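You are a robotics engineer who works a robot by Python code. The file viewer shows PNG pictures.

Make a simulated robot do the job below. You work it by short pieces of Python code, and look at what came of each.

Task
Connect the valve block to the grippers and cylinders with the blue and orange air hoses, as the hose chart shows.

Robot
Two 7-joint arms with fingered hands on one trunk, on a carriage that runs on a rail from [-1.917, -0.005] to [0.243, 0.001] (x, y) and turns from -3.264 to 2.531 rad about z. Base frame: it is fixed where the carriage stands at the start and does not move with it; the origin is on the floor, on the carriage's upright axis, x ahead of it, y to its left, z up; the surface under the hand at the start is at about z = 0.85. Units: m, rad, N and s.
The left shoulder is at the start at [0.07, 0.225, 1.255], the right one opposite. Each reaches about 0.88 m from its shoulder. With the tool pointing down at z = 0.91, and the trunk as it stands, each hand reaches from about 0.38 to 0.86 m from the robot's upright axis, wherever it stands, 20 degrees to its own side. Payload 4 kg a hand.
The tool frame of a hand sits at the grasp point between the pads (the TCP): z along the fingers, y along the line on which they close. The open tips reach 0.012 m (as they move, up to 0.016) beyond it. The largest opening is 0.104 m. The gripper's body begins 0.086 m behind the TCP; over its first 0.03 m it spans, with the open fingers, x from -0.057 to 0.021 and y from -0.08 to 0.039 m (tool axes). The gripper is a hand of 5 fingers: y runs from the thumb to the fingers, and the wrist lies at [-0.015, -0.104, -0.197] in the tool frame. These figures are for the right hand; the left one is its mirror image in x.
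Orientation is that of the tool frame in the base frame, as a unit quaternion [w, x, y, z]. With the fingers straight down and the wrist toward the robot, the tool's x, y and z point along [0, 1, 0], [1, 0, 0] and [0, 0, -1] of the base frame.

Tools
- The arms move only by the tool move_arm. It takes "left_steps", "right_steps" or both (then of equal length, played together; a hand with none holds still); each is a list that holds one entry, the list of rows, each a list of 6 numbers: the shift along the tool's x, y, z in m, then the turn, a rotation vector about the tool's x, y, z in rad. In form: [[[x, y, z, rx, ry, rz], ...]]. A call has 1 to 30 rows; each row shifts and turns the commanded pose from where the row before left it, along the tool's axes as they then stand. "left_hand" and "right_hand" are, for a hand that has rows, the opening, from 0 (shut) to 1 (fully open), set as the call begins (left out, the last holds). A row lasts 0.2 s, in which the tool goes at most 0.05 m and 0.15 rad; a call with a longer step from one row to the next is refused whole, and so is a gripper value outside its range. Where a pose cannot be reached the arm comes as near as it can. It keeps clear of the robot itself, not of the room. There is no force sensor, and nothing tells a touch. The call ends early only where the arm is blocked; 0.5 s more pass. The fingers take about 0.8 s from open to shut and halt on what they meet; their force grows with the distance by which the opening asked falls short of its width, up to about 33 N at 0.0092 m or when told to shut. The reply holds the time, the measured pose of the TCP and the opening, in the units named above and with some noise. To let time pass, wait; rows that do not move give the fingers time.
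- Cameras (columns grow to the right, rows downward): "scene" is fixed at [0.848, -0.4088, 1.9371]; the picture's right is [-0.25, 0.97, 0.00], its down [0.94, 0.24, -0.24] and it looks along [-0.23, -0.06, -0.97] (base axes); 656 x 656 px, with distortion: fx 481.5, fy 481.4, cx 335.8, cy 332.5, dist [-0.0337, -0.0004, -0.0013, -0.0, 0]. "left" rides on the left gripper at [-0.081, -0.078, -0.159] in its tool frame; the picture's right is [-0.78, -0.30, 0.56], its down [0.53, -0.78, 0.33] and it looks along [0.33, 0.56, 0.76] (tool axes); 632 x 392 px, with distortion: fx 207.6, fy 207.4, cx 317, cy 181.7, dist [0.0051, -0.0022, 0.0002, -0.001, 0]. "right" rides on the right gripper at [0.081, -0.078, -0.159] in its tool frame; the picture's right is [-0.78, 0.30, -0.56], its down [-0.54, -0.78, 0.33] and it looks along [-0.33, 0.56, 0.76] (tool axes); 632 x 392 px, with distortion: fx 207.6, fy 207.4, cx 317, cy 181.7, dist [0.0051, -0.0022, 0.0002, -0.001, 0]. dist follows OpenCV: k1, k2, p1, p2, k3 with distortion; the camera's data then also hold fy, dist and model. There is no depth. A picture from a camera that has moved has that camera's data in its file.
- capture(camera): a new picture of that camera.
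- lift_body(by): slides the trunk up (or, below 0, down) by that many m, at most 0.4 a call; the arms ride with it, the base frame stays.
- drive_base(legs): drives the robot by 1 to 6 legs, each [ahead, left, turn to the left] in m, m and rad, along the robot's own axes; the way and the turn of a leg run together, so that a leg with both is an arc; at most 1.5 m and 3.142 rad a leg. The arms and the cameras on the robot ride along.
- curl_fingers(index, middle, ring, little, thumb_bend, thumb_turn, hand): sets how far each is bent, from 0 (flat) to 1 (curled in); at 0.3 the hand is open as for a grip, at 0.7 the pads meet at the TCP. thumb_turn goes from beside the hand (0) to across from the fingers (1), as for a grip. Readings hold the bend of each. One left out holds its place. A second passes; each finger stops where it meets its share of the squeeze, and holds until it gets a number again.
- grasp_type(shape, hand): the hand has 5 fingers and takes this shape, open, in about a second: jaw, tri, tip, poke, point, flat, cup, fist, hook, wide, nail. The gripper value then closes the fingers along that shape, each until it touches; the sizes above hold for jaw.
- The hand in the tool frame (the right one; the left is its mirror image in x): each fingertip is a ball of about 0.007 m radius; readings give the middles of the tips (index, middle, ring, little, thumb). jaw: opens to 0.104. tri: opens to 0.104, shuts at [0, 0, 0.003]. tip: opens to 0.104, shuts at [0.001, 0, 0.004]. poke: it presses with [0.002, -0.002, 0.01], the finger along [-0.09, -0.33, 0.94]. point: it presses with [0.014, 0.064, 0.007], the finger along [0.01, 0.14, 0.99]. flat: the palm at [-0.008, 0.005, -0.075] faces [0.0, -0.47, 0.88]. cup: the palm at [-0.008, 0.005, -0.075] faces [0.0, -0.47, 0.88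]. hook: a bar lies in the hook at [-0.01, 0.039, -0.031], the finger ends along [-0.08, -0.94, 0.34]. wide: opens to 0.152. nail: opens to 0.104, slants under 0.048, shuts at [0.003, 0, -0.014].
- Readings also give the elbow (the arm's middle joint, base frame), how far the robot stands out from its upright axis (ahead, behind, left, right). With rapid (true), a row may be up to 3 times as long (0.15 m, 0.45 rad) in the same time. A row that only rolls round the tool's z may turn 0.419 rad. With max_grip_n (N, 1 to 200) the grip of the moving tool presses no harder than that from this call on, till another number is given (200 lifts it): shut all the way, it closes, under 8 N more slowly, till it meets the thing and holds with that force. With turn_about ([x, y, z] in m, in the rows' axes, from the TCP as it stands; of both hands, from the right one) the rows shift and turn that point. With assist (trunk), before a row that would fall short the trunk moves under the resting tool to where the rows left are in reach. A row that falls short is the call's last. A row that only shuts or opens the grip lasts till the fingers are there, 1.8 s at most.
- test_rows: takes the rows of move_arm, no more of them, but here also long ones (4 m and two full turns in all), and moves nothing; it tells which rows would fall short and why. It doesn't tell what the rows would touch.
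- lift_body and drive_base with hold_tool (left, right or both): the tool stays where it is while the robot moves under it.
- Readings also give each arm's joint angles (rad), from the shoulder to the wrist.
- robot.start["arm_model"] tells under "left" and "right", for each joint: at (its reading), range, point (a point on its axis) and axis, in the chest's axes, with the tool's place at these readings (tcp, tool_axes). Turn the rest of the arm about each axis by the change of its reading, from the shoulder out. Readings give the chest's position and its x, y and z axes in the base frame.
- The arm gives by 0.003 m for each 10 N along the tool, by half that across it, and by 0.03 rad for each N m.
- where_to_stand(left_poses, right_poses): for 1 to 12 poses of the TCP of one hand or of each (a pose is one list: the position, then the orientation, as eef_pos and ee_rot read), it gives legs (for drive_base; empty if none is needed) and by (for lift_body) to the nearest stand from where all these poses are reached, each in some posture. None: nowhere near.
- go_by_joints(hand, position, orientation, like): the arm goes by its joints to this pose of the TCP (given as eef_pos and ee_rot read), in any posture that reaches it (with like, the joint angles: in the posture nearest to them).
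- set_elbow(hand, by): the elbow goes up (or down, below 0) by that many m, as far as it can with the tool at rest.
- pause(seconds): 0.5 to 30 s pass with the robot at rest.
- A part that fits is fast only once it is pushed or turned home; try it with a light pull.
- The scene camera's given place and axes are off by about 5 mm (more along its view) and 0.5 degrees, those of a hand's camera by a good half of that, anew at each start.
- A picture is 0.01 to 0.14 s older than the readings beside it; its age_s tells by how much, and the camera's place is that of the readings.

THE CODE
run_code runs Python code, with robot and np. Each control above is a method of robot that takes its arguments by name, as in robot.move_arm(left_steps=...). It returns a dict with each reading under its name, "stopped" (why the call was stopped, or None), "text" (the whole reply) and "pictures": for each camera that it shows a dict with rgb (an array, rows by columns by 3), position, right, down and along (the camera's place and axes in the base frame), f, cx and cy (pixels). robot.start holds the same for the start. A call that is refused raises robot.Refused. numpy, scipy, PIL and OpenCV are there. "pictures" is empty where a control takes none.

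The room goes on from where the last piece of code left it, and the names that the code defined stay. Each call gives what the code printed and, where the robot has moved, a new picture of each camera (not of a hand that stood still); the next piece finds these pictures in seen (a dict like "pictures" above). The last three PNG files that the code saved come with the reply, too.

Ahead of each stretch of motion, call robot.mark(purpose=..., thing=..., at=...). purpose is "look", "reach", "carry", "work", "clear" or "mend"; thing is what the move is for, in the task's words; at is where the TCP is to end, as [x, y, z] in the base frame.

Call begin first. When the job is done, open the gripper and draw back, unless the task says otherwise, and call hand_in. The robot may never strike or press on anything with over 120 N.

Request:
begin()

```text
The code runs in /workdir/runs/start0.
t: 0.0
left_eef_pos: [0.5133, -0.0795, 1.207]
left_ee_rot: [0.0, 0.707, 0.707, 0.0]
left_finger_gap: 0.1035
left_shape: jaw
left_bend: [0.3, 0.3, 0.3, 0.3, 0.3, 0.97]
left_fingertips: [[-0.0057, 0.0585, 0.0025], [0.011, 0.0588, 0.0039], [0.0278, 0.0599, 0.0001], [0.0425, 0.0571, -0.0201], [0.0007, -0.0593, 0.002]]
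left_joint angles: [2.0, 0.143, -1.592, 1.677, -1.789, 1.543, -1.602]
left_elbow: [0.38, 0.2556, 1.3956]
right_eef_pos: [0.3579, -0.4848, 1.206]
right_ee_rot: [0.0, 0.708, 0.707, 0.0]
right_finger_gap: 0.1035
right_shape: jaw
right_bend: [0.3, 0.3, 0.3, 0.3, 0.3, 0.97]
right_fingertips: [[0.0064, 0.058, 0.0031], [-0.0103, 0.0588, 0.0041], [-0.0278, 0.0588, -0.0007], [-0.0433, 0.0577, -0.0191], [0.0004, -0.0585, 0.0021]]
right_joint angles: [-0.143, 1.204, 1.019, 2.103, 1.442, -1.864, 0.222]
right_elbow: [0.0652, -0.5447, 1.1481]
trunk travel left (down, up): [-0.75, 0.19]
robot x, y, heading: [0.0031, -0.0013, 0.0]
stands out: [0.591, 2.137, 0.304, 0.613]
chest position: [-0.0003, 0.0, 1.2556]
chest axes: [[1.0, 0.0, 0.0], [0.0, 1.0, 0.0], [0.0, 0.0, 1.0]]
at 0 s; pictures: scene, right, left
```

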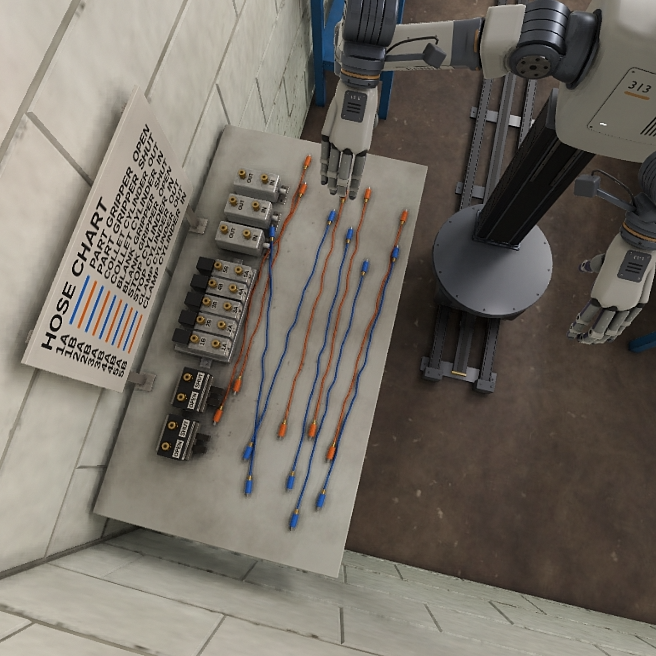

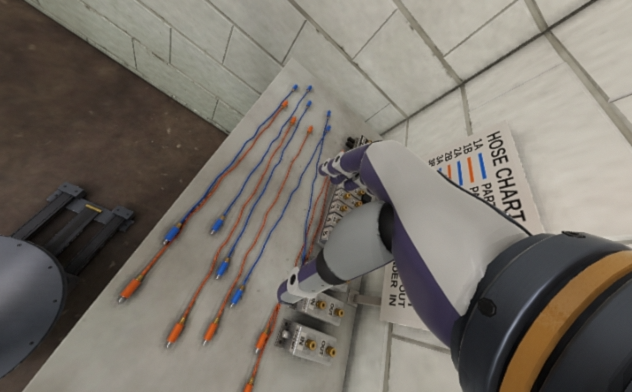

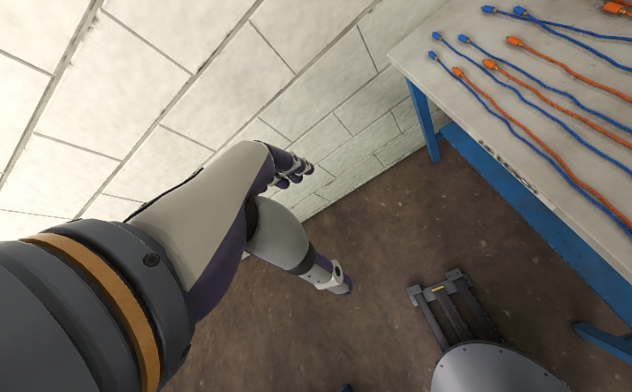

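```python
import cv2, os, json
from PIL import Image
print(os.getcwd(), os.listdir('.'))
st=robot.start
for k,v in st.items():
    if k!='pictures': print(k, ':', v)
for k,p in st['pictures'].items():
    print(k,{a:(b if a!='rgb' else b.shape) for a,b in p.items()})
def crop(img,x0,y0,x1,y1,s,name):
    im=Image.fromarray(img).crop((x0,y0,x1,y1)).resize((int((x1-x0)*s),int((y1-y0)*s)),Image.BICUBIC); im.save(name)
sc=st['pictures']['scene']['rgb']
crop(sc,10,80,210,400,4,'a.png')
crop(sc,140,140,330,480,4,'b.png')
crop(sc,200,140,430,550,3,'c.png')
```

```text
/workdir/runs/start0 ['now.json', '.link', '.new', '.mark', '.shown', 'printed.txt', 'pics']
stopped : None
text : t: 0.0
left_eef_pos: [0.5133, -0.0795, 1.207]
left_ee_rot: [0.0, 0.707, 0.707, 0.0]
left_finger_gap: 0.1035
left_shape: jaw
left_bend: [0.3, 0.3, 0.3, 0.3, 0.3, 0.97]
left_fingertips: [[-0.0057, 0.0585, 0.0025], [0.011, 0.0588, 0.0039], [0.0278, 0.0599, 0.0001], [0.0425, 0.0571, -0.0201], [0.0007, -0.0593, 0.002]]
left_joint angles: [2.0, 0.143, -1.592, 1.677, -1.789, 1.543, -1.602]
left_elbow: [0.38, 0.2556, 1.3956]
right_eef_pos: [0.3579, -0.4848, 1.206]
right_ee_rot: [0.0, 0.708, 0.707, 0.0]
right_finger_gap: 0.1035
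right_shape: jaw
right_bend: [0.3, 0.3, 0.3, 0.3, 0.3, 0.97]
right_fingertips: [[0.0064, 0.058, 0.0031], [-0.0103, 0.0588, 0.0041], [-0.0278, 0.0588, -0.0007], [-0.0433, 0.0577, -0.0191], [0.0004, -0.0585, 0.0021]]
right_joint angles: [-0.143, 1.204, 1.019, 2.103, 1.442, -1.864, 0.222]
right_elbow: [0.0652, -0.5447, 1.1481]
trunk travel left (down, up): [-0.75, 0.19]
robot x, y, heading: [0.0031, -0.0013, 0.0]
stands out: [0.591, 2.137, 0.304, 0.613]
chest position: [-0.0003, 0.0, 1.2556]
chest axes: [[1.0, 0.0, 0.0], [0.0, 1.0, 0.0], [0.0, 0.0, 1.0]]
t : 0.0
left_eef_pos : [0.5133, -0.0795, 1.207]
left_ee_rot : [0.0, 0.707, 0.707, 0.0]
left_finger_gap : 0.1035
left_shape : jaw
left_bend : [0.3, 0.3, 0.3, 0.3, 0.3, 0.97]
left_fingertips : [[-0.0057, 0.0585, 0.0025], [0.011, 0.0588, 0.0039], [0.0278, 0.0599, 0.0001], [0.0425, 0.0571, -0.0201], [0.0007, -0.0593, 0.002]]
left_joint angles : [2.0, 0.143, -1.592, 1.677, -1.789, 1.543, -1.602]
left_elbow : [0.38, 0.2556, 1.3956]
right_eef_pos : [0.3579, -0.4848, 1.206]
right_ee_rot : [0.0, 0.708, 0.707, 0.0]
right_finger_gap : 0.1035
right_shape : jaw
right_bend : [0.3, 0.3, 0.3, 0.3, 0.3, 0.97]
right_fingertips : [[0.0064, 0.058, 0.0031], [-0.0103, 0.0588, 0.0041], [-0.0278, 0.0588, -0.0007], [-0.0433, 0.0577, -0.0191], [0.0004, -0.0585, 0.0021]]
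right_joint angles : [-0.143, 1.204, 1.019, 2.103, 1.442, -1.864, 0.222]
right_elbow : [0.0652, -0.5447, 1.1481]
trunk travel left (down, up) : [-0.75, 0.19]
robot x, y, heading : [0.0031, -0.0013, 0.0]
stands out : [0.591, 2.137, 0.304, 0.613]
chest position : [-0.0003, 0.0, 1.2556]
chest axes : [[1.0, 0.0, 0.0], [0.0, 1.0, 0.0], [0.0, 0.0, 1.0]]
arm_model : {'left': {'at': [2.0005, 0.14312, -1.59122, 1.67761, -1.78896, 1.54322, -1.60186], 'range': [[-1.15192, 2.96706], [-0.40143, 2.56563], [-2.56563, 2.56563], [0.03491, 2.51327], [-2.86234, 2.86234], [-2.00713, 2.00713], [-3.00197, 3.00197]], 'point': [[0.07, 0.155, 0.0], [0.07, 0.225, 0.0], [0.1617, 0.2395, 0.0421], [0.3786, 0.2537, 0.141], [0.4011, 0.1521, 0.149], [0.4101, -0.0653, 0.1482], [0.4432, -0.0653, 0.1043]], 'axis': [[0.0, -1.0, 0.0], [-0.4167, 0.0, 0.9091], [-0.8998, -0.1427, -0.4124], [0.4139, 0.0203, -0.9101], [-0.0414, 0.9991, 0.0034], [0.7982, 0.0311, 0.6016], [-0.6019, 0.0, 0.7986]], 'slides': [False, False, False, False, False, False, False], 'tcp': [0.5146, -0.0803, -0.049], 'tool_axes': [[0.0, 1.0, 0.0], [1.0, 0.0, 0.0], [0.0, 0.0, -1.0]]}, 'right': {'at': [-0.14364, 1.2034, 1.0184, 2.10312, 1.44182, -1.86454, 0.22096], 'range': [[-1.15192, 2.96706], [-0.40143, 2.56563], [-2.56563, 2.56563], [0.03491, 2.51327], [-2.86234, 2.86234], [-2.00713, 2.00713], [-3.00197, 3.00197]], 'point': [[0.07, -0.155, 0.0], [0.07, -0.225, 0.0], [0.0647, -0.3202, -0.0363], [0.0651, -0.5484, -0.1066], [0.1292, -0.5461, -0.0243], [0.2536, -0.5003, 0.1483], [0.2867, -0.5004, 0.1043]], 'axis': [[0.0, -1.0, 0.0], [-0.9897, 0.0, 0.1432], [-0.0514, -0.9333, -0.3555], [-0.7724, -0.1885, 0.6065], [0.5716, 0.2102, 0.7932], [0.1753, -0.9756, 0.1323], [0.6018, -0.0001, -0.7987]], 'slides': [False, False, False, False, False, False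, False], 'tcp': [0.358, -0.4854, -0.049], 'tool_axes': [[-0.0003, 1.0, -0.0004], [1.0, 0.0003, 0.0], [0.0, -0.0004, -1.0]]}}
scene {'position': array([ 0.848 , -0.4088,  1.9371]), 'right': array([-0.2451,  0.9695,  0.    ]), 'down': array([ 0.9416,  0.238 , -0.2383]), 'along': array([-0.231 , -0.0584, -0.9712]), 'f': 481.5, 'cx': 335.8, 'cy': 332.5, 'fy': 481.4, 'dist': array([-0.0337, -0.0004, -0.0013, -0.    ,  0.    ]), 'model': 'radial', 'age_s': 0.059, 'rgb': (656, 656, 3)}
right {'position': array([ 0.2794, -0.4044,  1.3645]), 'right': array([ 0.2968, -0.776 ,  0.5565]), 'down': array([-0.7776, -0.5347, -0.3308]), 'along': array([ 0.5542, -0.3346, -0.7621]), 'f': 207.6, 'cx': 317.0, 'cy': 181.7, 'fy': 207.4, 'dist': array([ 0.0051, -0.0022,  0.0002, -0.001 ,  0.    ]), 'model': 'radial', 'age_s': 0.041, 'rgb': (392, 632, 3)}
left {'position': array([ 0.4363, -0.1601,  1.3648]), 'right': array([-0.2966, -0.7747, -0.5584]), 'down': array([-0.7755,  0.5367, -0.3326]), 'along': array([ 0.5574,  0.3343, -0.76  ]), 'f': 207.6, 'cx': 317.0, 'cy': 181.7, 'fy': 207.4, 'dist': array([ 0.0051, -0.0022,  0.0002, -0.001 ,  0.    ]), 'model': 'radial', 'age_s': 0.02, 'rgb': (392, 632, 3)}
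at 0 s; pictures: a.png, b.png, c.png
```

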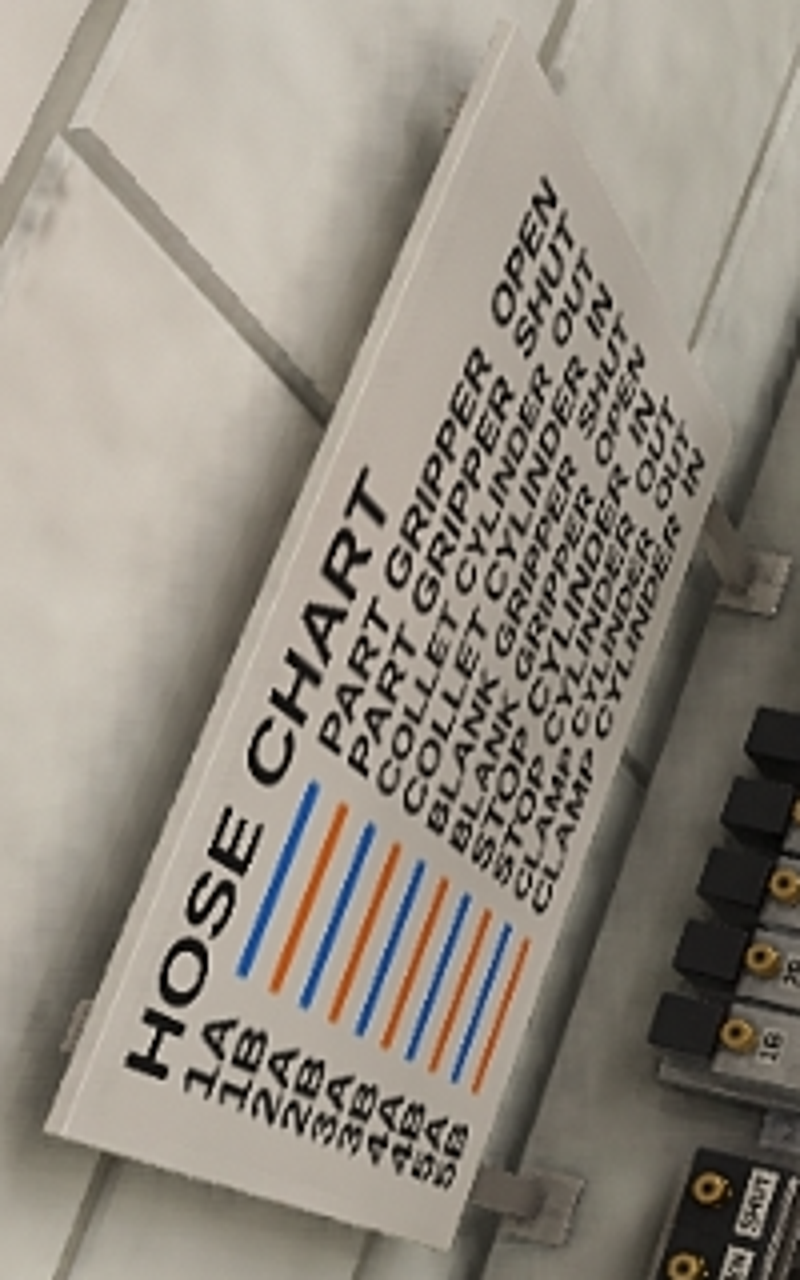

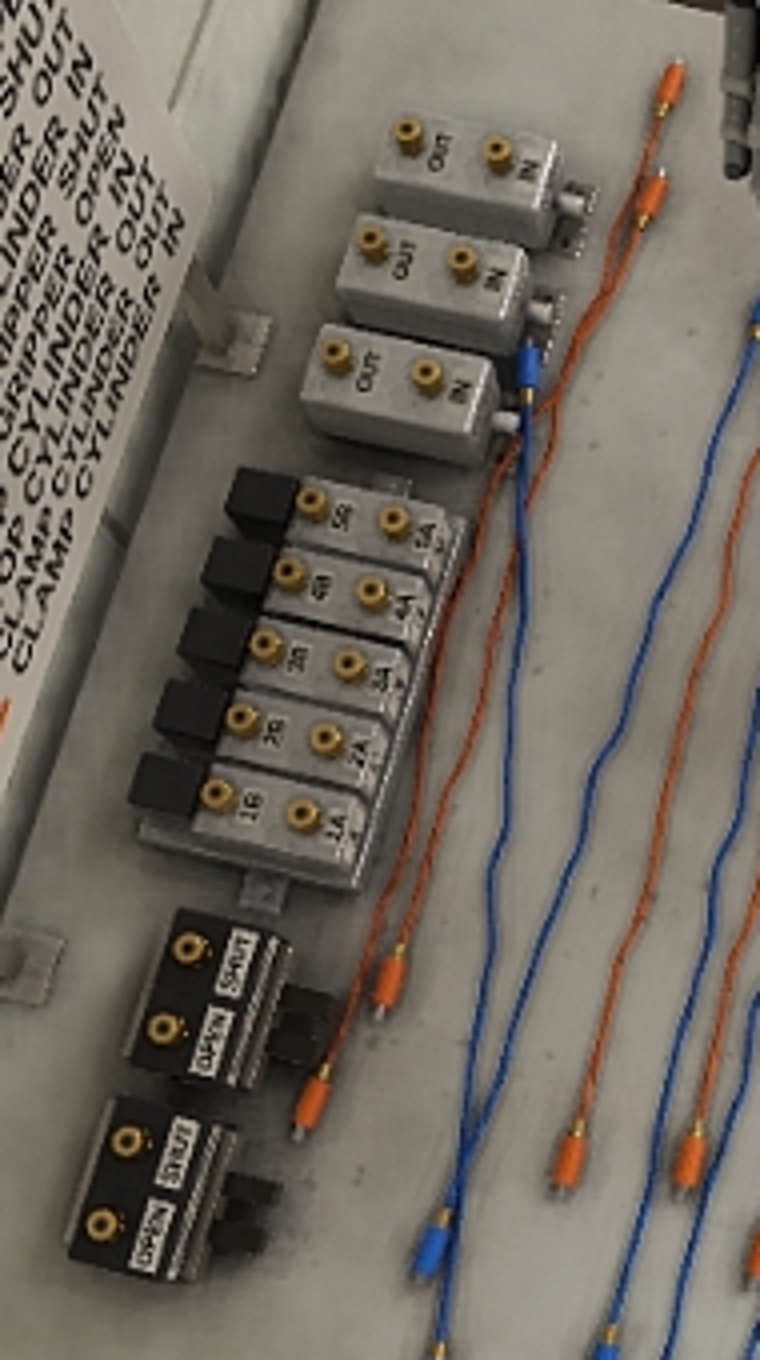

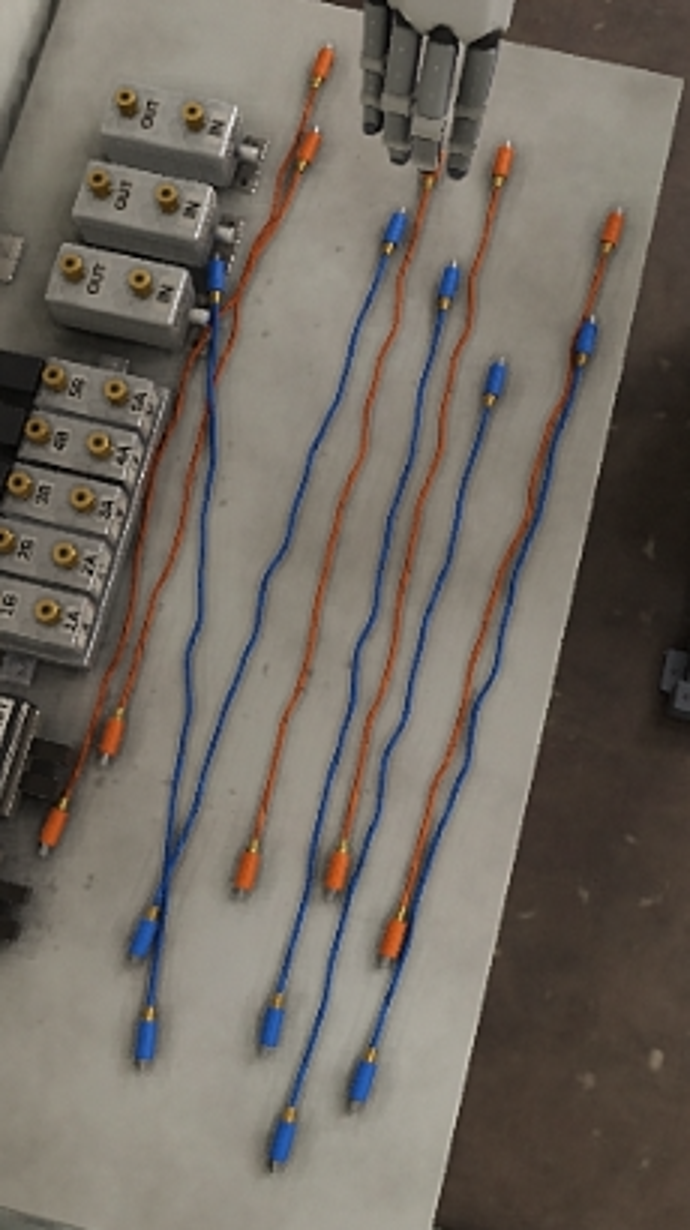

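```python
import time
from scipy.spatial.transform import Rotation as Rot
def cap(cam,n=1):
    acc=None
    for i in range(n):
        r=robot.capture(camera=cam); p=r['pictures'][cam]
        acc=p['rgb'].astype(np.float32) if acc is None else acc+p['rgb']
    p=dict(p); p['rgb']=np.clip(acc/n,0,255).astype(np.uint8); p['rgbf']=acc/n
    return p
def Kof(p): return np.array([[p['f'],0,p['cx']],[0,p.get('fy',p['f']),p['cy']],[0,0,1.]])
def Rof(p): return np.array([p['right'],p['down'],p['along']],float)
def proj(p,X):
    X=np.asarray(X,float); sh=X.shape[:-1]
    c=(X.reshape(-1,3)-p['position'])@Rof(p).T
    x=c[:,0]/c[:,2]; y=c[:,1]/c[:,2]; k1,k2,p1,p2,k3=p['dist']
    r2=x*x+y*y; d=1+k1*r2+k2*r2**2+k3*r2**3
    xd=x*d+2*p1*x*y+p2*(r2+2*x*x); yd=y*d+p1*(r2+2*y*y)+2*p2*x*y
    return np.stack([p['f']*xd+p['cx'],p.get('fy',p['f'])*yd+p['cy']],-1).reshape(sh+(2,))
def ray(p,uv):
    n=cv2.undistortPoints(np.array(uv,float).reshape(-1,1,2),Kof(p),np.array(p['dist'],float)).reshape(-1,2)
    d=np.c_[n,np.ones(len(n))]@Rof(p); d/=np.linalg.norm(d,axis=1)[:,None]
    return d if np.ndim(uv)>1 else d[0]
def onz(p,uv,z):
    d=ray(p,uv); o=np.array(p['position'])
    return o+d*((z-o[2])/d[...,2])[...,None] if d.ndim>1 else o+d*(z-o[2])/d[2]
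def tri(obs):
    A=np.zeros((3,3)); b=np.zeros(3)
    for p,uv in obs:
        d=ray(p,uv); M=np.eye(3)-np.outer(d,d); A+=M; b+=M@p['position']
    X=np.linalg.solve(A,b)
    return X,[np.round(proj(p,X)-uv,2) for p,uv in obs]
S0=cap('scene',12); R0=cap('right',8); L0=cap('left',8)
for uv in [(228,126),(427,165),(338,576),(94,513)]:
    print(uv,onz(S0,uv,0.85))
crop(S0['rgb'],215,155,305,265,10,'a.png')
crop(S0['rgb'],140,350,240,470,9,'b.png')
crop(R0['rgb'],250,270,370,380,9,'c.png')
```

```text
(228, 126) [ 0.11917814 -0.88413984  0.85      ]
(427, 165) [ 0.10546365 -0.35625636  0.85      ]
(338, 576) [ 1.09600322 -0.34139124  0.85      ]
(94, 513) [ 1.10671544 -0.88154395  0.85      ]
at 0 s; pictures: a.png, b.png, c.png
```

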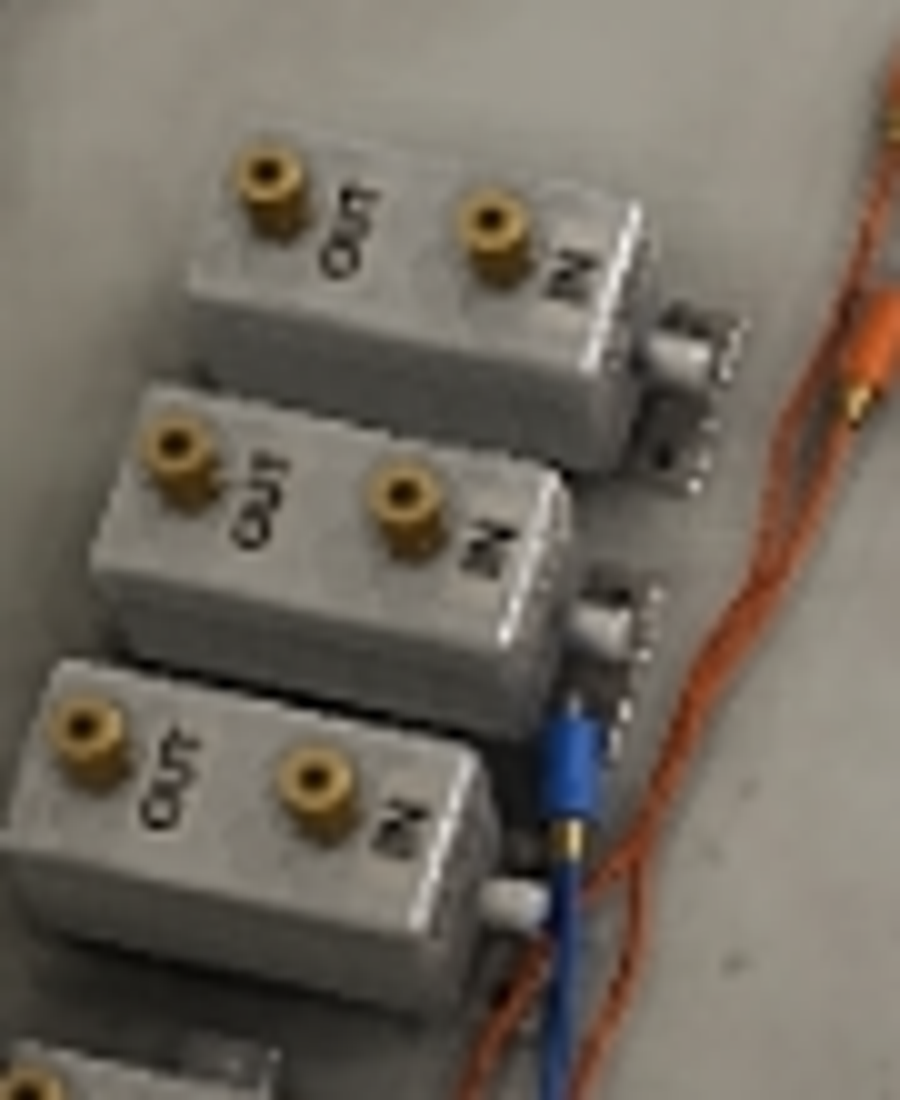

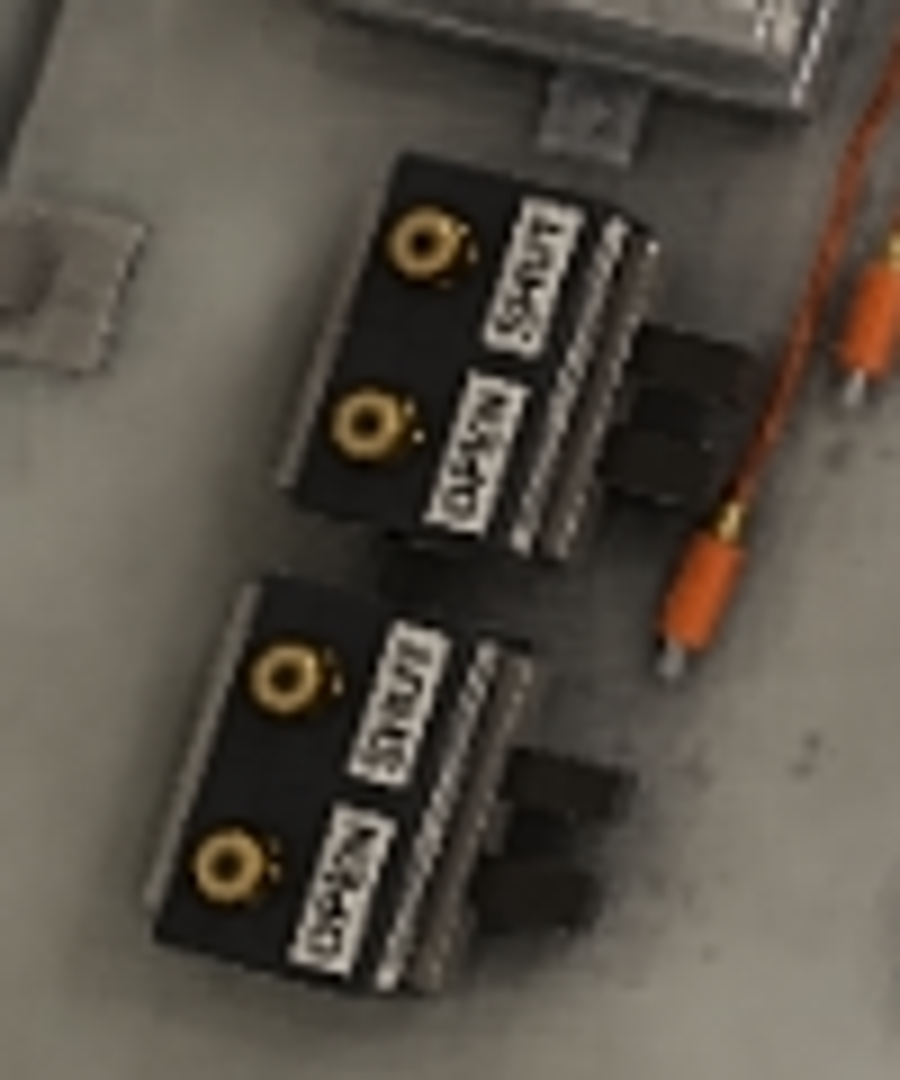

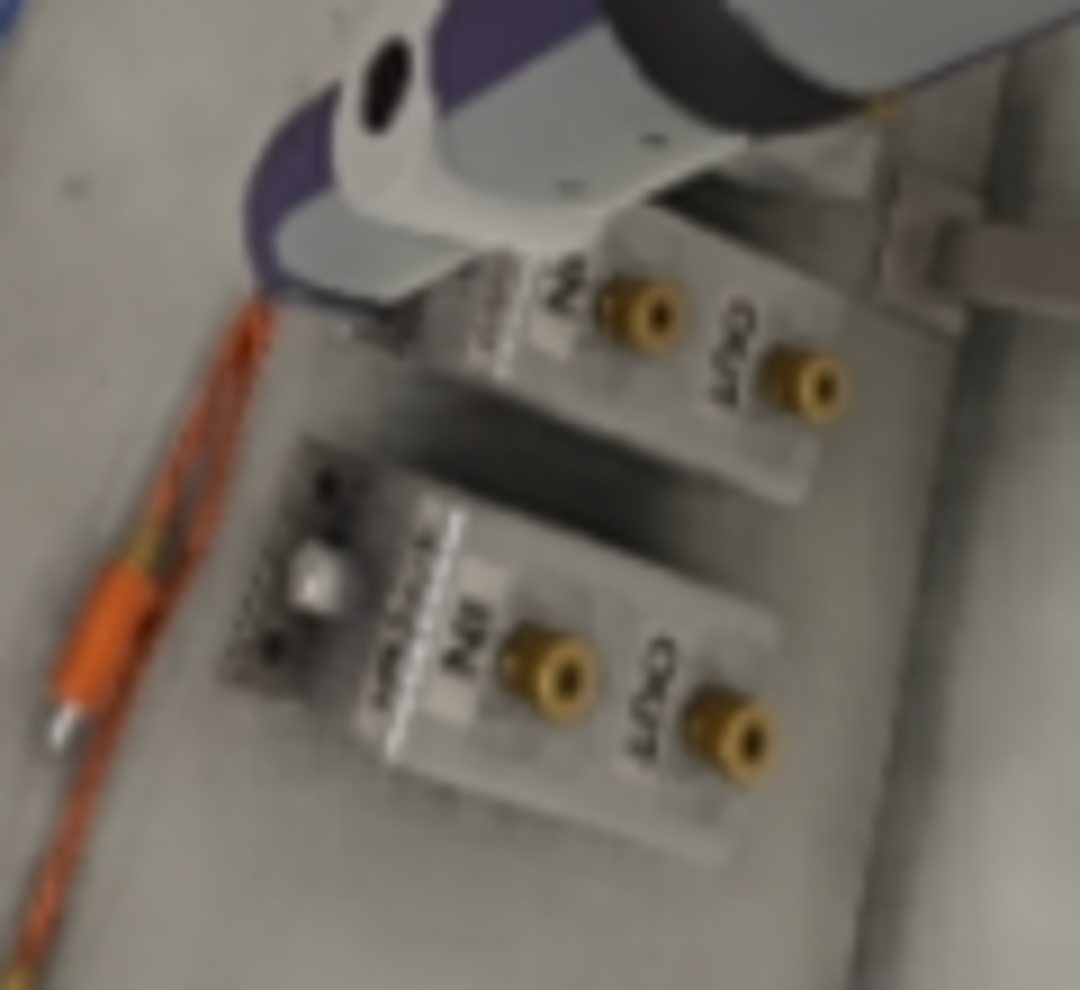

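```python
def rect(p,x0,x1,y0,y1,z,res,grid=0.05):
    # view as the robot facing -y would see: right = -x, up = -y
    xs=np.arange(x1,x0,-res); ys=np.arange(y0,y1,res)
    X,Y=np.meshgrid(xs,ys); uv=proj(p,np.stack([X,Y,np.full_like(X,z)],-1)).astype(np.float32)
    im=cv2.remap(p['rgb'],uv[...,0],uv[...,1],cv2.INTER_CUBIC)
    if grid:
        for gx in np.arange(np.ceil(x0/grid)*grid,x1,grid):
            c=int(round((x1-gx)/res)); cv2.line(im,(c,0),(c,8),(255,255,0),1); cv2.putText(im,'%.2f'%gx,(c-14,20),0,0.38,(255,255,0),1)
        for gy in np.arange(np.ceil(y0/grid)*grid,y1,grid):
            c=int(round((gy-y0)/res)); cv2.line(im,(0,c),(8,c),(255,255,0),1); cv2.putText(im,'%.2f'%gy,(10,c+4),0,0.38,(255,255,0),1)
    return im
Image.fromarray(rect(S0,0.08,1.12,-0.92,-0.32,0.857,0.0007)).save('a.png')
src=np.float32([[22,362],[136,84],[193,188],[122,392]])
H=cv2.getPerspectiveTransform(src,np.float32([[0,0],[1100,0],[1100,750],[0,750]]))
Image.fromarray(cv2.warpPerspective(S0['rgb'],H,(1100,750),flags=cv2.INTER_CUBIC)).save('b.png')
crop(R0['rgb'],100,60,400,392,4,'c.png')
# ports of the end cylinder
print(tri([(S0,(215+26.8-.5,155+17.3-.5)),(R0,(250+752/9-.5,270+742/9-.5))]))
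print(tri([(S0,(215+49.2-.5,155+22-.5)),(R0,(250+568/9-.5,270+682/9-.5))]))
print(tri([(S0,(215+17.6-.5,155+44.5-.5)),(R0,(250+822/9-.5,270+387/9-.5))]))
print(tri([(S0,(215+40.4-.5,155+49.3-.5)),(R0,(250+658/9-.5,270+315/9-.5))]))
```

```text
(array([ 0.25419923, -0.80256386,  0.88386217]), [array([-1.22, -2.2 ]), array([-1.61, -2.56])])
(array([ 0.25246311, -0.74566622,  0.88023524]), [array([-1.11, -1.76]), array([-1.37, -2.1 ])])
(array([ 0.33369484, -0.80064058,  0.88633962]), [array([-1.09, -1.6 ]), array([-1.23, -1.57])])
(array([ 0.33311735, -0.74274839,  0.88496539]), [array([-0.86, -1.11]), array([-0.92, -1.11])])
at 0 s; pictures: a.png, b.png, c.png
```

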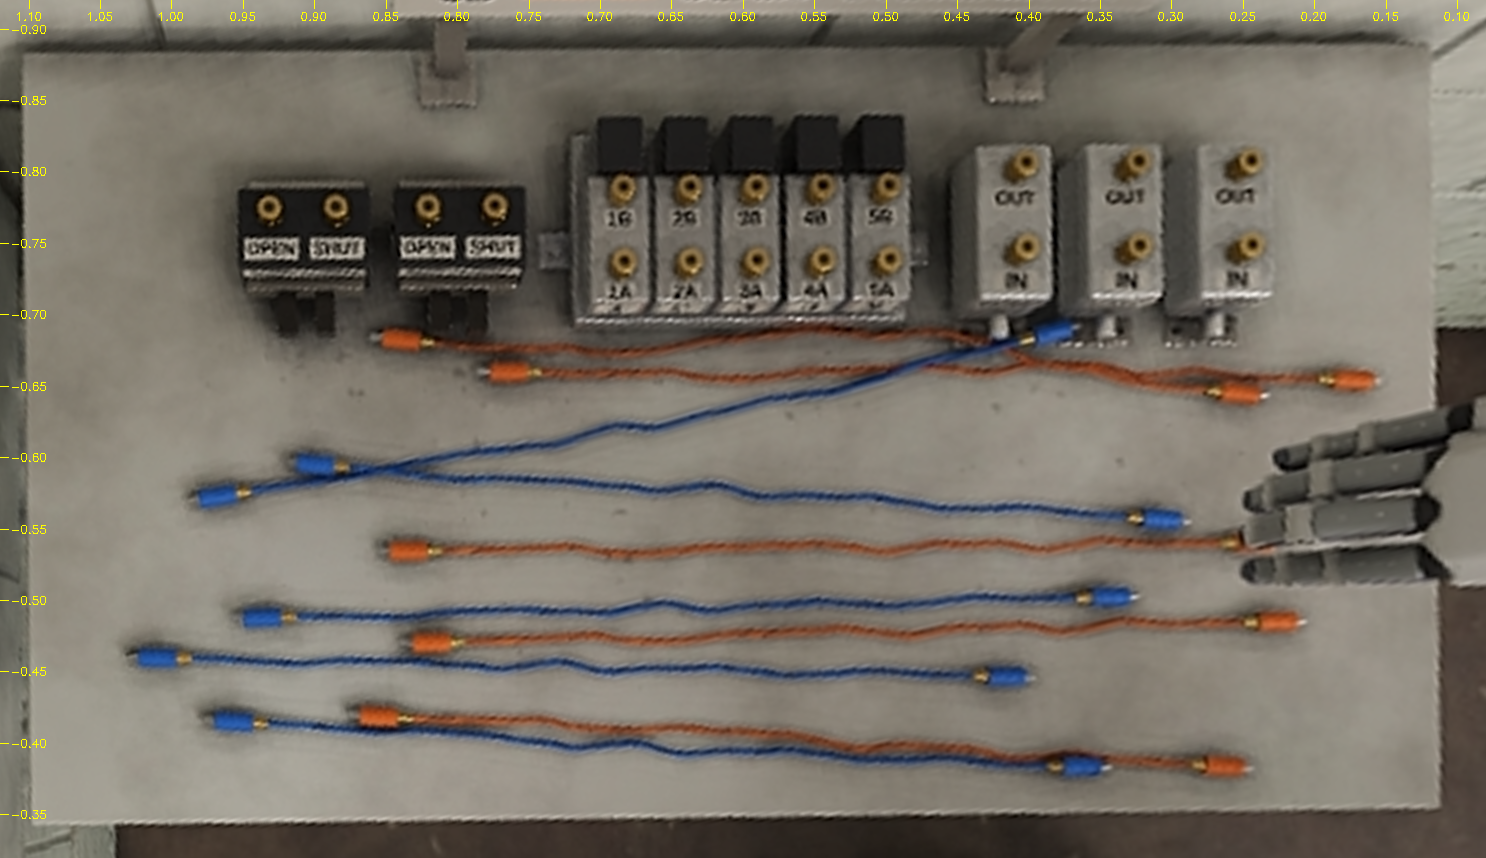

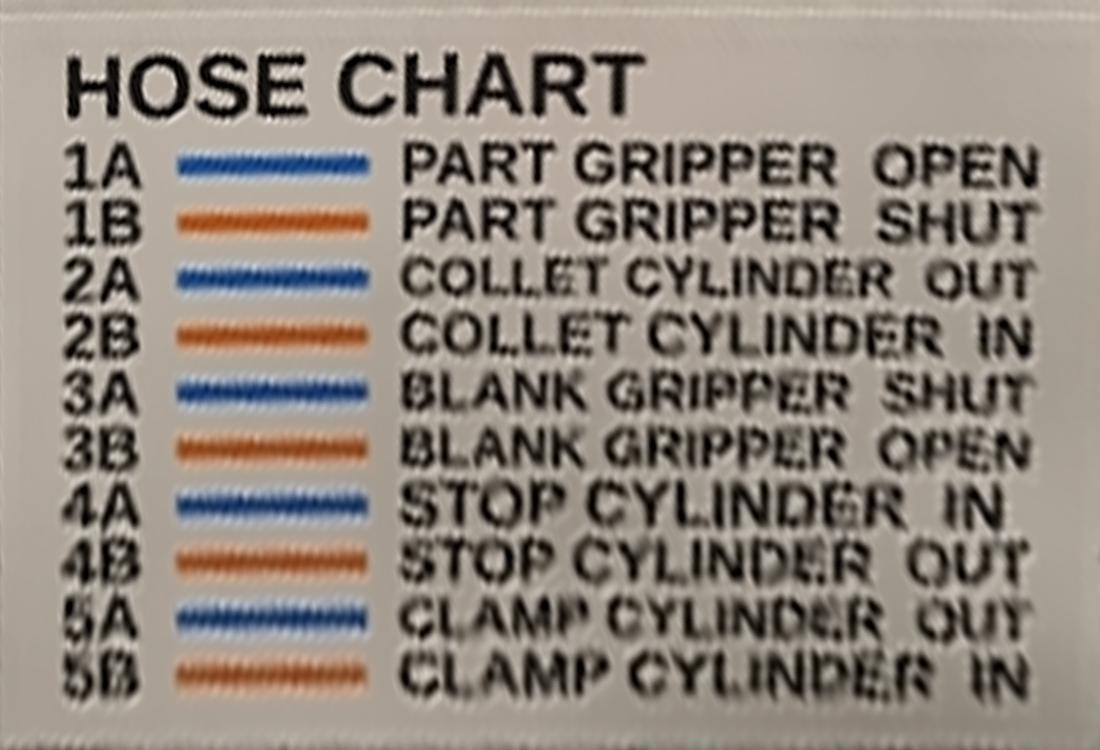

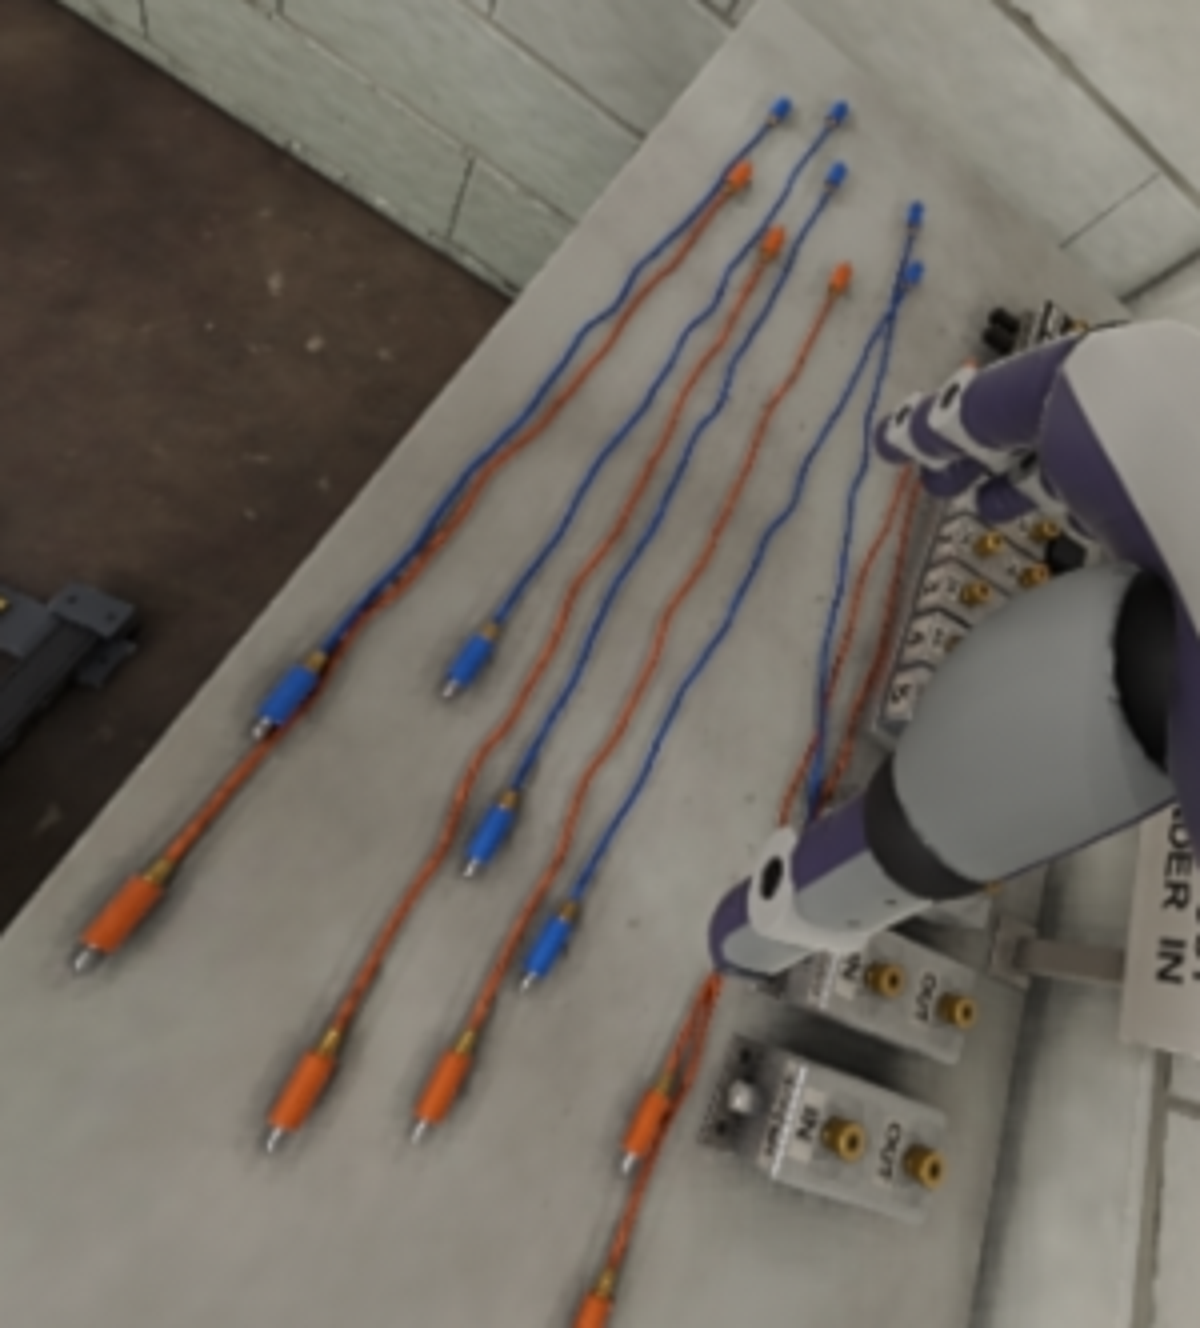

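```python
from scipy import ndimage as ndi
def chroma(p):
    f=p.get('rgbf',p['rgb']).astype(np.float32)
    r,g,b=f[...,0],f[...,1],f[...,2]
    return (r-g)-0.3*(g-b).clip(0), (b-r)   # orange, blue
def plugs(p,k=3,thr=(45,60),amin=8):
    out=[]
    for nm,c,t in zip('OB',chroma(p),thr):
        cu=cv2.resize(c,None,fx=4,fy=4,interpolation=cv2.INTER_CUBIC)
        m=(cu>t).astype(np.uint8)
        m=cv2.morphologyEx(m,cv2.MORPH_OPEN,cv2.getStructuringElement(cv2.MORPH_ELLIPSE,(int(4*k)+1,)*2))
        n,lab,stt,cen=cv2.connectedComponentsWithStats(m)
        for i in range(1,n):
            if stt[i,4]/16>amin:
                yy,xx=np.nonzero(lab==i); P=np.c_[xx,yy]/4.+0.125-0.5
                w,v=np.linalg.eigh(np.cov(P.T)); out.append((nm,P.mean(0),v[:,1],np.sqrt(12*w[::-1])))
    return out
for nm,p,k in (('S',S0,4),('R',R0,3),('L',L0,3)):
    print(nm)
    for c,uv,d,sz in plugs(p,k):
        print(c,np.round(uv,2),np.round(sz,1),np.round(onz(p,uv,0.845),4))
crop(L0['rgb'],380,0,632,260,4,'a.png')
```

```text
S
O [307.33 160.53] [8.7 4.5] [ 0.1652 -0.6569  0.845 ]
O [302.57 188.41] [9.2 4.8] [ 0.2454 -0.6477  0.845 ]
O [367.38 193.11] [8.7 4.6] [ 0.2182 -0.4859  0.845 ]
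O [403.89 215.68] [8.9 4.5] [ 0.2566 -0.3835  0.845 ]
O [236.94 384.99] [11.   5.1] [ 0.763  -0.6627  0.845 ]
O [217.52 415.28] [11.2  5. ] [ 0.8394 -0.6853  0.845 ]
O [282.1  429.64] [11.4  5.3] [ 0.834  -0.5359  0.845 ]
O [312.13 429.77] [11.5  5.5] [ 0.8177 -0.4709  0.845 ]
O [330.65 452.34] [11.7  5.5] [ 0.8552 -0.4187  0.845 ]
B [330.67  30.49] [62.5 11.9] [-0.2517 -0.7016  0.845 ]
B [331.55 215.51] [8.1 4.4] [ 0.3004 -0.5581  0.845 ]
B [271.88 231.12] [7.8 4. ] [ 0.3773 -0.6904  0.845 ]
B [349.55 233.31] [8.4 4.3] [ 0.3362 -0.5033  0.845 ]
B [395.21 252.62] [6.9 4. ] [ 0.3584 -0.3832  0.845 ]
B [364.95 265.7 ] [8.2 4.2] [ 0.4097 -0.4469  0.845 ]
B [247.61 452.15] [11.1  5.5] [ 0.9001 -0.5966  0.845 ]
B [290.25 482.09] [11.3  5.2] [ 0.9381 -0.4884  0.845 ]
B [248.39 486.51] [11.2  5.2] [ 0.9697 -0.5743  0.845 ]
B [320.59 500.1 ] [11.6  5.3] [ 0.9582 -0.4149  0.845 ]
B [293.83 520.21] [11.8  5.4] [ 1.0124 -0.4601  0.845 ]
R
O [284.55 103.15] [5.3 3.6] [ 0.8552 -0.4125  0.845 ]
O [292.87 119.87] [5.  3.4] [ 0.8155 -0.4652  0.845 ]
O [309.74 128.74] [4.4 3.1] [ 0.8326 -0.5318  0.845 ]
O [470.19 169.66] [22.9  3.4] [ 1.5593 -1.7746  0.845 ]
O [129.93 288.1 ] [20.2  7.3] [ 0.24   -0.3726  0.845 ]
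O [276.88 307.75] [6.  3.1] [ 0.2919 -0.6518  0.845 ]
O [174.88 332.3 ] [20.   7.1] [ 0.2004 -0.477   0.845 ]
O [210.12 331.21] [17.6  6.4] [ 0.2163 -0.5343  0.845 ]
O [261.61 340.71] [15.6  7.3] [ 0.2264 -0.6445  0.845 ]
O [247.7  387.73] [8.4 6.1] [ 0.1516 -0.6517  0.845 ]
B [482.02 166.9 ] [21.3  3.4] [ 1.7632 -2.0068  0.845 ]
B [216.94 224.55] [11.2  4.9] [ 0.3983 -0.4384  0.845 ]
B [171.34 233.16] [14.   5.5] [ 0.3446 -0.3726  0.845 ]
B [221.79 268.19] [12.9  5.4] [ 0.3223 -0.4955  0.845 ]
B [236.25 296.24] [13.6  5.5] [ 0.2844 -0.5515  0.845 ]
L
O [613.35   6.17] [18.1 10.3] [ 0.7576 -0.6628  0.845 ]
O [628.65  13.17] [6.3 3.3] [ 0.726  -0.6588  0.845 ]
O [513.3   40.22] [11.5  7.3] [ 0.8308 -0.5346  0.845 ]
O [488.97  63.29] [10.6  6.9] [ 0.8158 -0.469   0.845 ]
O [456.84  71.  ] [9.  6.3] [ 0.8544 -0.417   0.845 ]
O [569.84  71.06] [8.2 2.9] [ 0.6871 -0.5294  0.845 ]
O [586.37  80.15] [6.1 2.8] [ 0.6531 -0.5281  0.845 ]
O [593.97  83.5 ] [7.4 2.7] [ 0.6399 -0.5288  0.845 ]
O [613.14  90.99] [7.  2.9] [ 0.6102 -0.5318  0.845 ]
O [624.57  96.75] [15.4  3. ] [ 0.5917 -0.5318  0.845 ]
O [588.5 122.5] [5.9 2.8] [ 0.5816 -0.4706  0.845 ]
O [598.63 128.53] [11.6  2.9] [ 0.5644 -0.4709  0.845 ]
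O [618.33 139.41] [30.4  3.2] [ 0.5344 -0.4723  0.845 ]
O [598.24 195.5 ] [6.2 2.8] [ 0.4712 -0.3903  0.845 ]
O [612.11 208.26] [8.1 2.9] [ 0.4478 -0.3882  0.845 ]
O [618.23 213.51] [6.2 2.9] [ 0.4384 -0.3878  0.845 ]
O [628.21 222.6 ] [9.9 3.2] [ 0.4231 -0.3867  0.845 ]
B [487.08   8.44] [8.7 5.8] [ 0.968  -0.5742  0.845 ]
B [518.15   9.93] [8.6 7.1] [ 0.8982 -0.5967  0.845 ]
B [531.5   18.24] [5.4 3.4] [ 0.8528 -0.5905  0.845 ]
B [539.91  22.25] [4.8 3.3] [ 0.8291 -0.5892  0.845 ]
B [435.36  34.83] [6.1 5.1] [ 1.0139 -0.4604  0.845 ]
B [462.23  37.64] [7.6 5.8] [ 0.9381 -0.4879  0.845 ]
B [431.27  54.18] [6.3 4.9] [ 0.9606 -0.4142  0.845 ]
B [424.14 116.79] [73.5  8.6] [ 0.7925 -0.2887  0.845 ]
B [484.47 163.67] [102.8  18. ] [ 0.6059 -0.3085  0.845 ]
B [534.34 218.02] [16.2  8.6] [ 0.4776 -0.302   0.845 ]
B [555.7 241. ] [11.4  8.1] [ 0.4345 -0.3003  0.845 ]
B [583.29 246.28] [22.5  5.4] [ 0.415  -0.3225  0.845 ]
B [623.5  288.05] [3.5 3. ] [ 0.3531 -0.3195  0.845 ]
B [620.12 354.36] [5.1 3. ] [ 0.2887 -0.2598  0.845 ]
at 0 s; pictures: a.png
```

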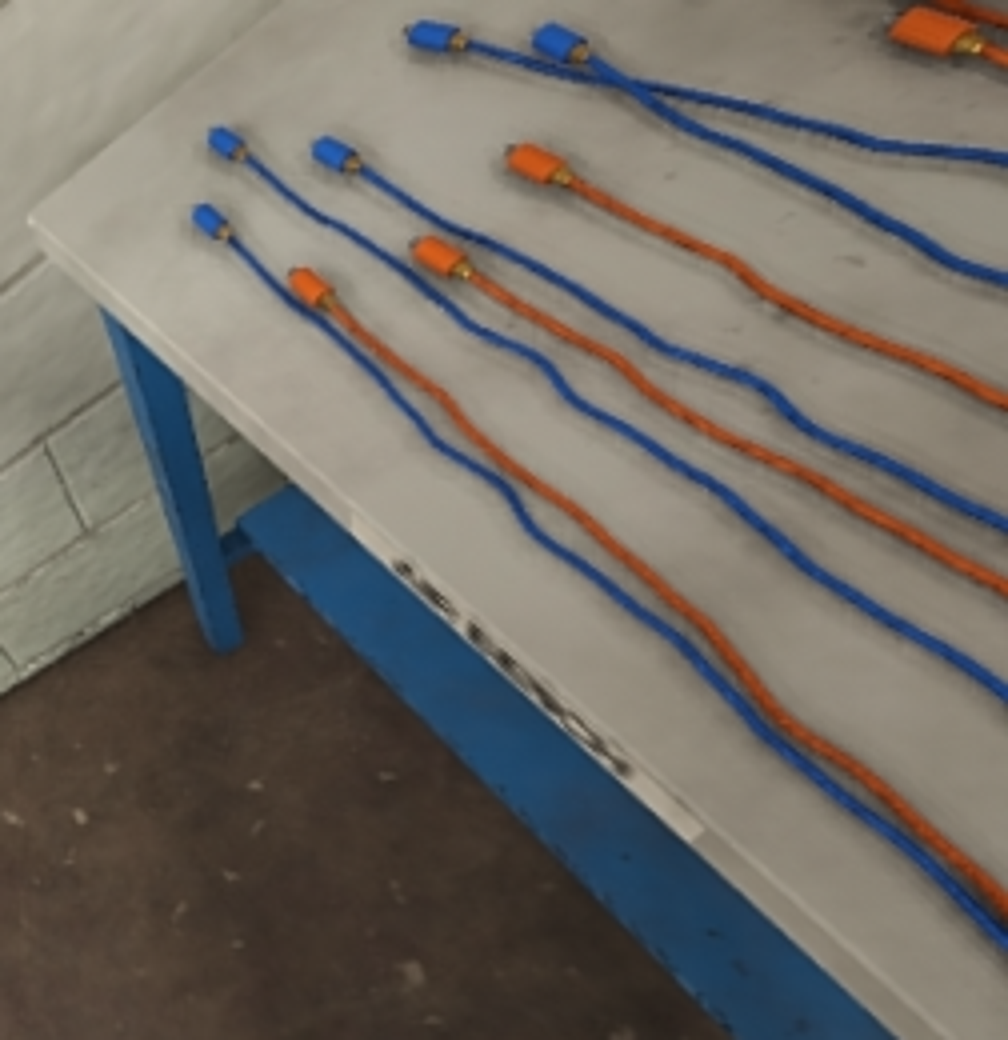

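```python
def q2R(q): return Rot.from_quat([q[1],q[2],q[3],q[0]]).as_matrix()
def R2q(R): 
    q=Rot.from_matrix(R).as_quat(); return [float(q[3]),float(q[0]),float(q[1]),float(q[2])]
t0=time.time()
rs=[robot.capture(camera='right') for i in range(12)]
print(time.time()-t0, rs[0].keys()); print(rs[0]['text'])
for k in ('right_eef_pos','right_ee_rot','right_joint angles','robot x, y, heading','right_fingertips','chest position'):
    if k in rs[0]: print(k,np.mean([r[k] for r in rs],0).round(5),np.std([r[k] for r in rs],0).round(5))
for k in ('position','right','down','along'):
    print(k,np.mean([r['pictures']['right'][k] for r in rs],0).round(5),np.std([r['pictures']['right'][k] for r in rs],0).round(5))
print([a for a in dir(robot) if not a.startswith('_')])
```

```text
8.695157051086426 dict_keys(['stopped', 'text', 'taken', 'pictures'])
taken
position [ 0.2794 -0.4044  1.3645] [0. 0. 0.]
right [ 0.2968 -0.776   0.5565] [0. 0. 0.]
down [-0.7776 -0.5347 -0.3308] [0. 0. 0.]
along [ 0.5542 -0.3346 -0.7621] [0. 0. 0.]
['Refused', 'start']
at 0 s; pictures: none, as the robot has not moved
```

```python
from scipy.optimize import least_squares
def adj(p,d):
    # d: rotation vec (camera axes) + shift (camera axes)
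    q=dict(p); R=Rof(p); U,_,Vt=np.linalg.svd(R); R=U@Vt
    q['position']=np.array(p['position'])+d[3:6]@R
    R2=Rot.from_rotvec(d[:3]).as_matrix()@R
    q['right'],q['down'],q['along']=R2
    return q
obs0=[]
def ob(name,view,uv): obs0.append((name,view,np.array(uv,float)))
for n,s,r,l in [
 ('o2m',(302.57,188.41),(261.61,340.71),None),('o4m',(367.38,193.11),(174.88,332.3),None),('o5m',(403.89,215.68),(129.93,288.1),None),
 ('b2m',(331.55,215.51),(236.25,296.24),None),('b3m',(349.55,233.31),(221.79,268.19),None),('b5m',(395.21,252.62),(171.34,233.16),None),('b4m',(364.95,265.7),(216.94,224.55),None),
 ('o3p',(282.1,429.64),(309.74,128.74),(513.3,40.22)),('o4p',(312.13,429.77),(292.87,119.87),(488.97,63.29)),('o5p',(330.65,452.34),(284.55,103.15),(456.84,71.0)),
 ('b1p',(248.39,486.51),(328.5,113.3),(487.08,8.44)),('b2p',(247.61,452.15),(327.9,127.3),(518.15,9.93)),('b4p',(293.83,520.21),(309.3,87.5),(435.36,34.83)),('b3p',(290.25,482.09),(308.6,103.),(462.23,37.64)),('b5p',(320.59,500.1),(295,86.5),(431.27,54.18)),
 ('c3o',(215+26.8-.5,155+17.3-.5),(250+752/9-.5,270+742/9-.5),None),('c3i',(215+49.2-.5,155+22-.5),(250+568/9-.5,270+682/9-.5),None),
 ('c2o',(215+17.6-.5,155+44.5-.5),(250+822/9-.5,270+387/9-.5),None),('c2i',(215+40.4-.5,155+49.3-.5),(250+658/9-.5,270+315/9-.5),None)]:
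    ob(n,'S',s); ob(n,'R',r)
    if l: ob(n,'L',l)
names=sorted({o[0] for o in obs0}); V={'S':S0,'R':R0,'L':L0}
X0=np.array([tri([(V[v],uv) for n2,v,uv in obs0 if n2==n])[0] for n in names])
def res(x):
    cams={k:adj(V[k],x[6*i:6*i+6]) for i,k in enumerate('SRL')}
    X=x[19:].reshape(-1,3); r=[]
    for n,v,uv in obs0: r+=list((proj(cams[v],X[names.index(n)])-uv)/0.3)
    r+=list(x[0:3]/0.006)+list(x[3:6]/[0.005,0.005,0.01])
    for i in (1,2): r+=list(x[6*i:6*i+3]/0.004)+list(x[6*i+3:6*i+6]/0.003)
    for i,n in enumerate(names):
        if n[0] in 'ob' and n not in('b5m',): r.append((X[i,2]-x[18])/0.0007)
    return np.array(r)
s=least_squares(res,np.r_[np.zeros(18),0.85,X0.ravel()])
print(s.cost,s.x[:18].reshape(3,6).round(4),s.x[18]); C=np.linalg.inv(s.jac.T@s.jac); print('sd z',np.sqrt(C[18,18]))
for n,X in zip(names,s.x[19:].reshape(-1,3)): print(n,X.round(4))
CAL={'scene':s.x[0:6].copy(),'right':s.x[6:12].copy(),'left':s.x[12:18].copy()}
```

```text
8.934970466614098 [[-0.0091 -0.0058 -0.0055  0.0033 -0.0011 -0.0088]
 [-0.0011 -0.0001 -0.0005  0.0006 -0.0004  0.0031]
 [ 0.0004 -0.0031  0.0022 -0.0001  0.001  -0.0017]] 0.8559835550867934
sd z 0.006015327013626977
b1p [ 0.9575 -0.5688  0.8556]
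b2m [ 0.2871 -0.549   0.8559]
b2p [ 0.8882 -0.5904  0.8561]
b3m [ 0.3239 -0.4942  0.8561]
b3p [ 0.9267 -0.4831  0.856 ]
b4m [ 0.3981 -0.4384  0.856 ]
b4p [ 1.0008 -0.4557  0.8561]
b5m [ 0.346  -0.3742  0.8543]
b5p [ 0.9475 -0.4102  0.8564]
c2i [ 0.331  -0.7258  0.9135]
c2o [ 0.3312 -0.7828  0.9128]
c3i [ 0.2546 -0.7264  0.9131]
c3o [ 0.2554 -0.7828  0.9136]
o2m [ 0.2307 -0.6392  0.8559]
o3p [ 0.8224 -0.5297  0.8557]
o4m [ 0.2051 -0.4762  0.8561]
o4p [ 0.8067 -0.4648  0.8558]
o5m [ 0.2438 -0.3741  0.8559]
o5p [ 0.8444 -0.4133  0.8561]
at 0 s; pictures: none, as the robot has not moved
```

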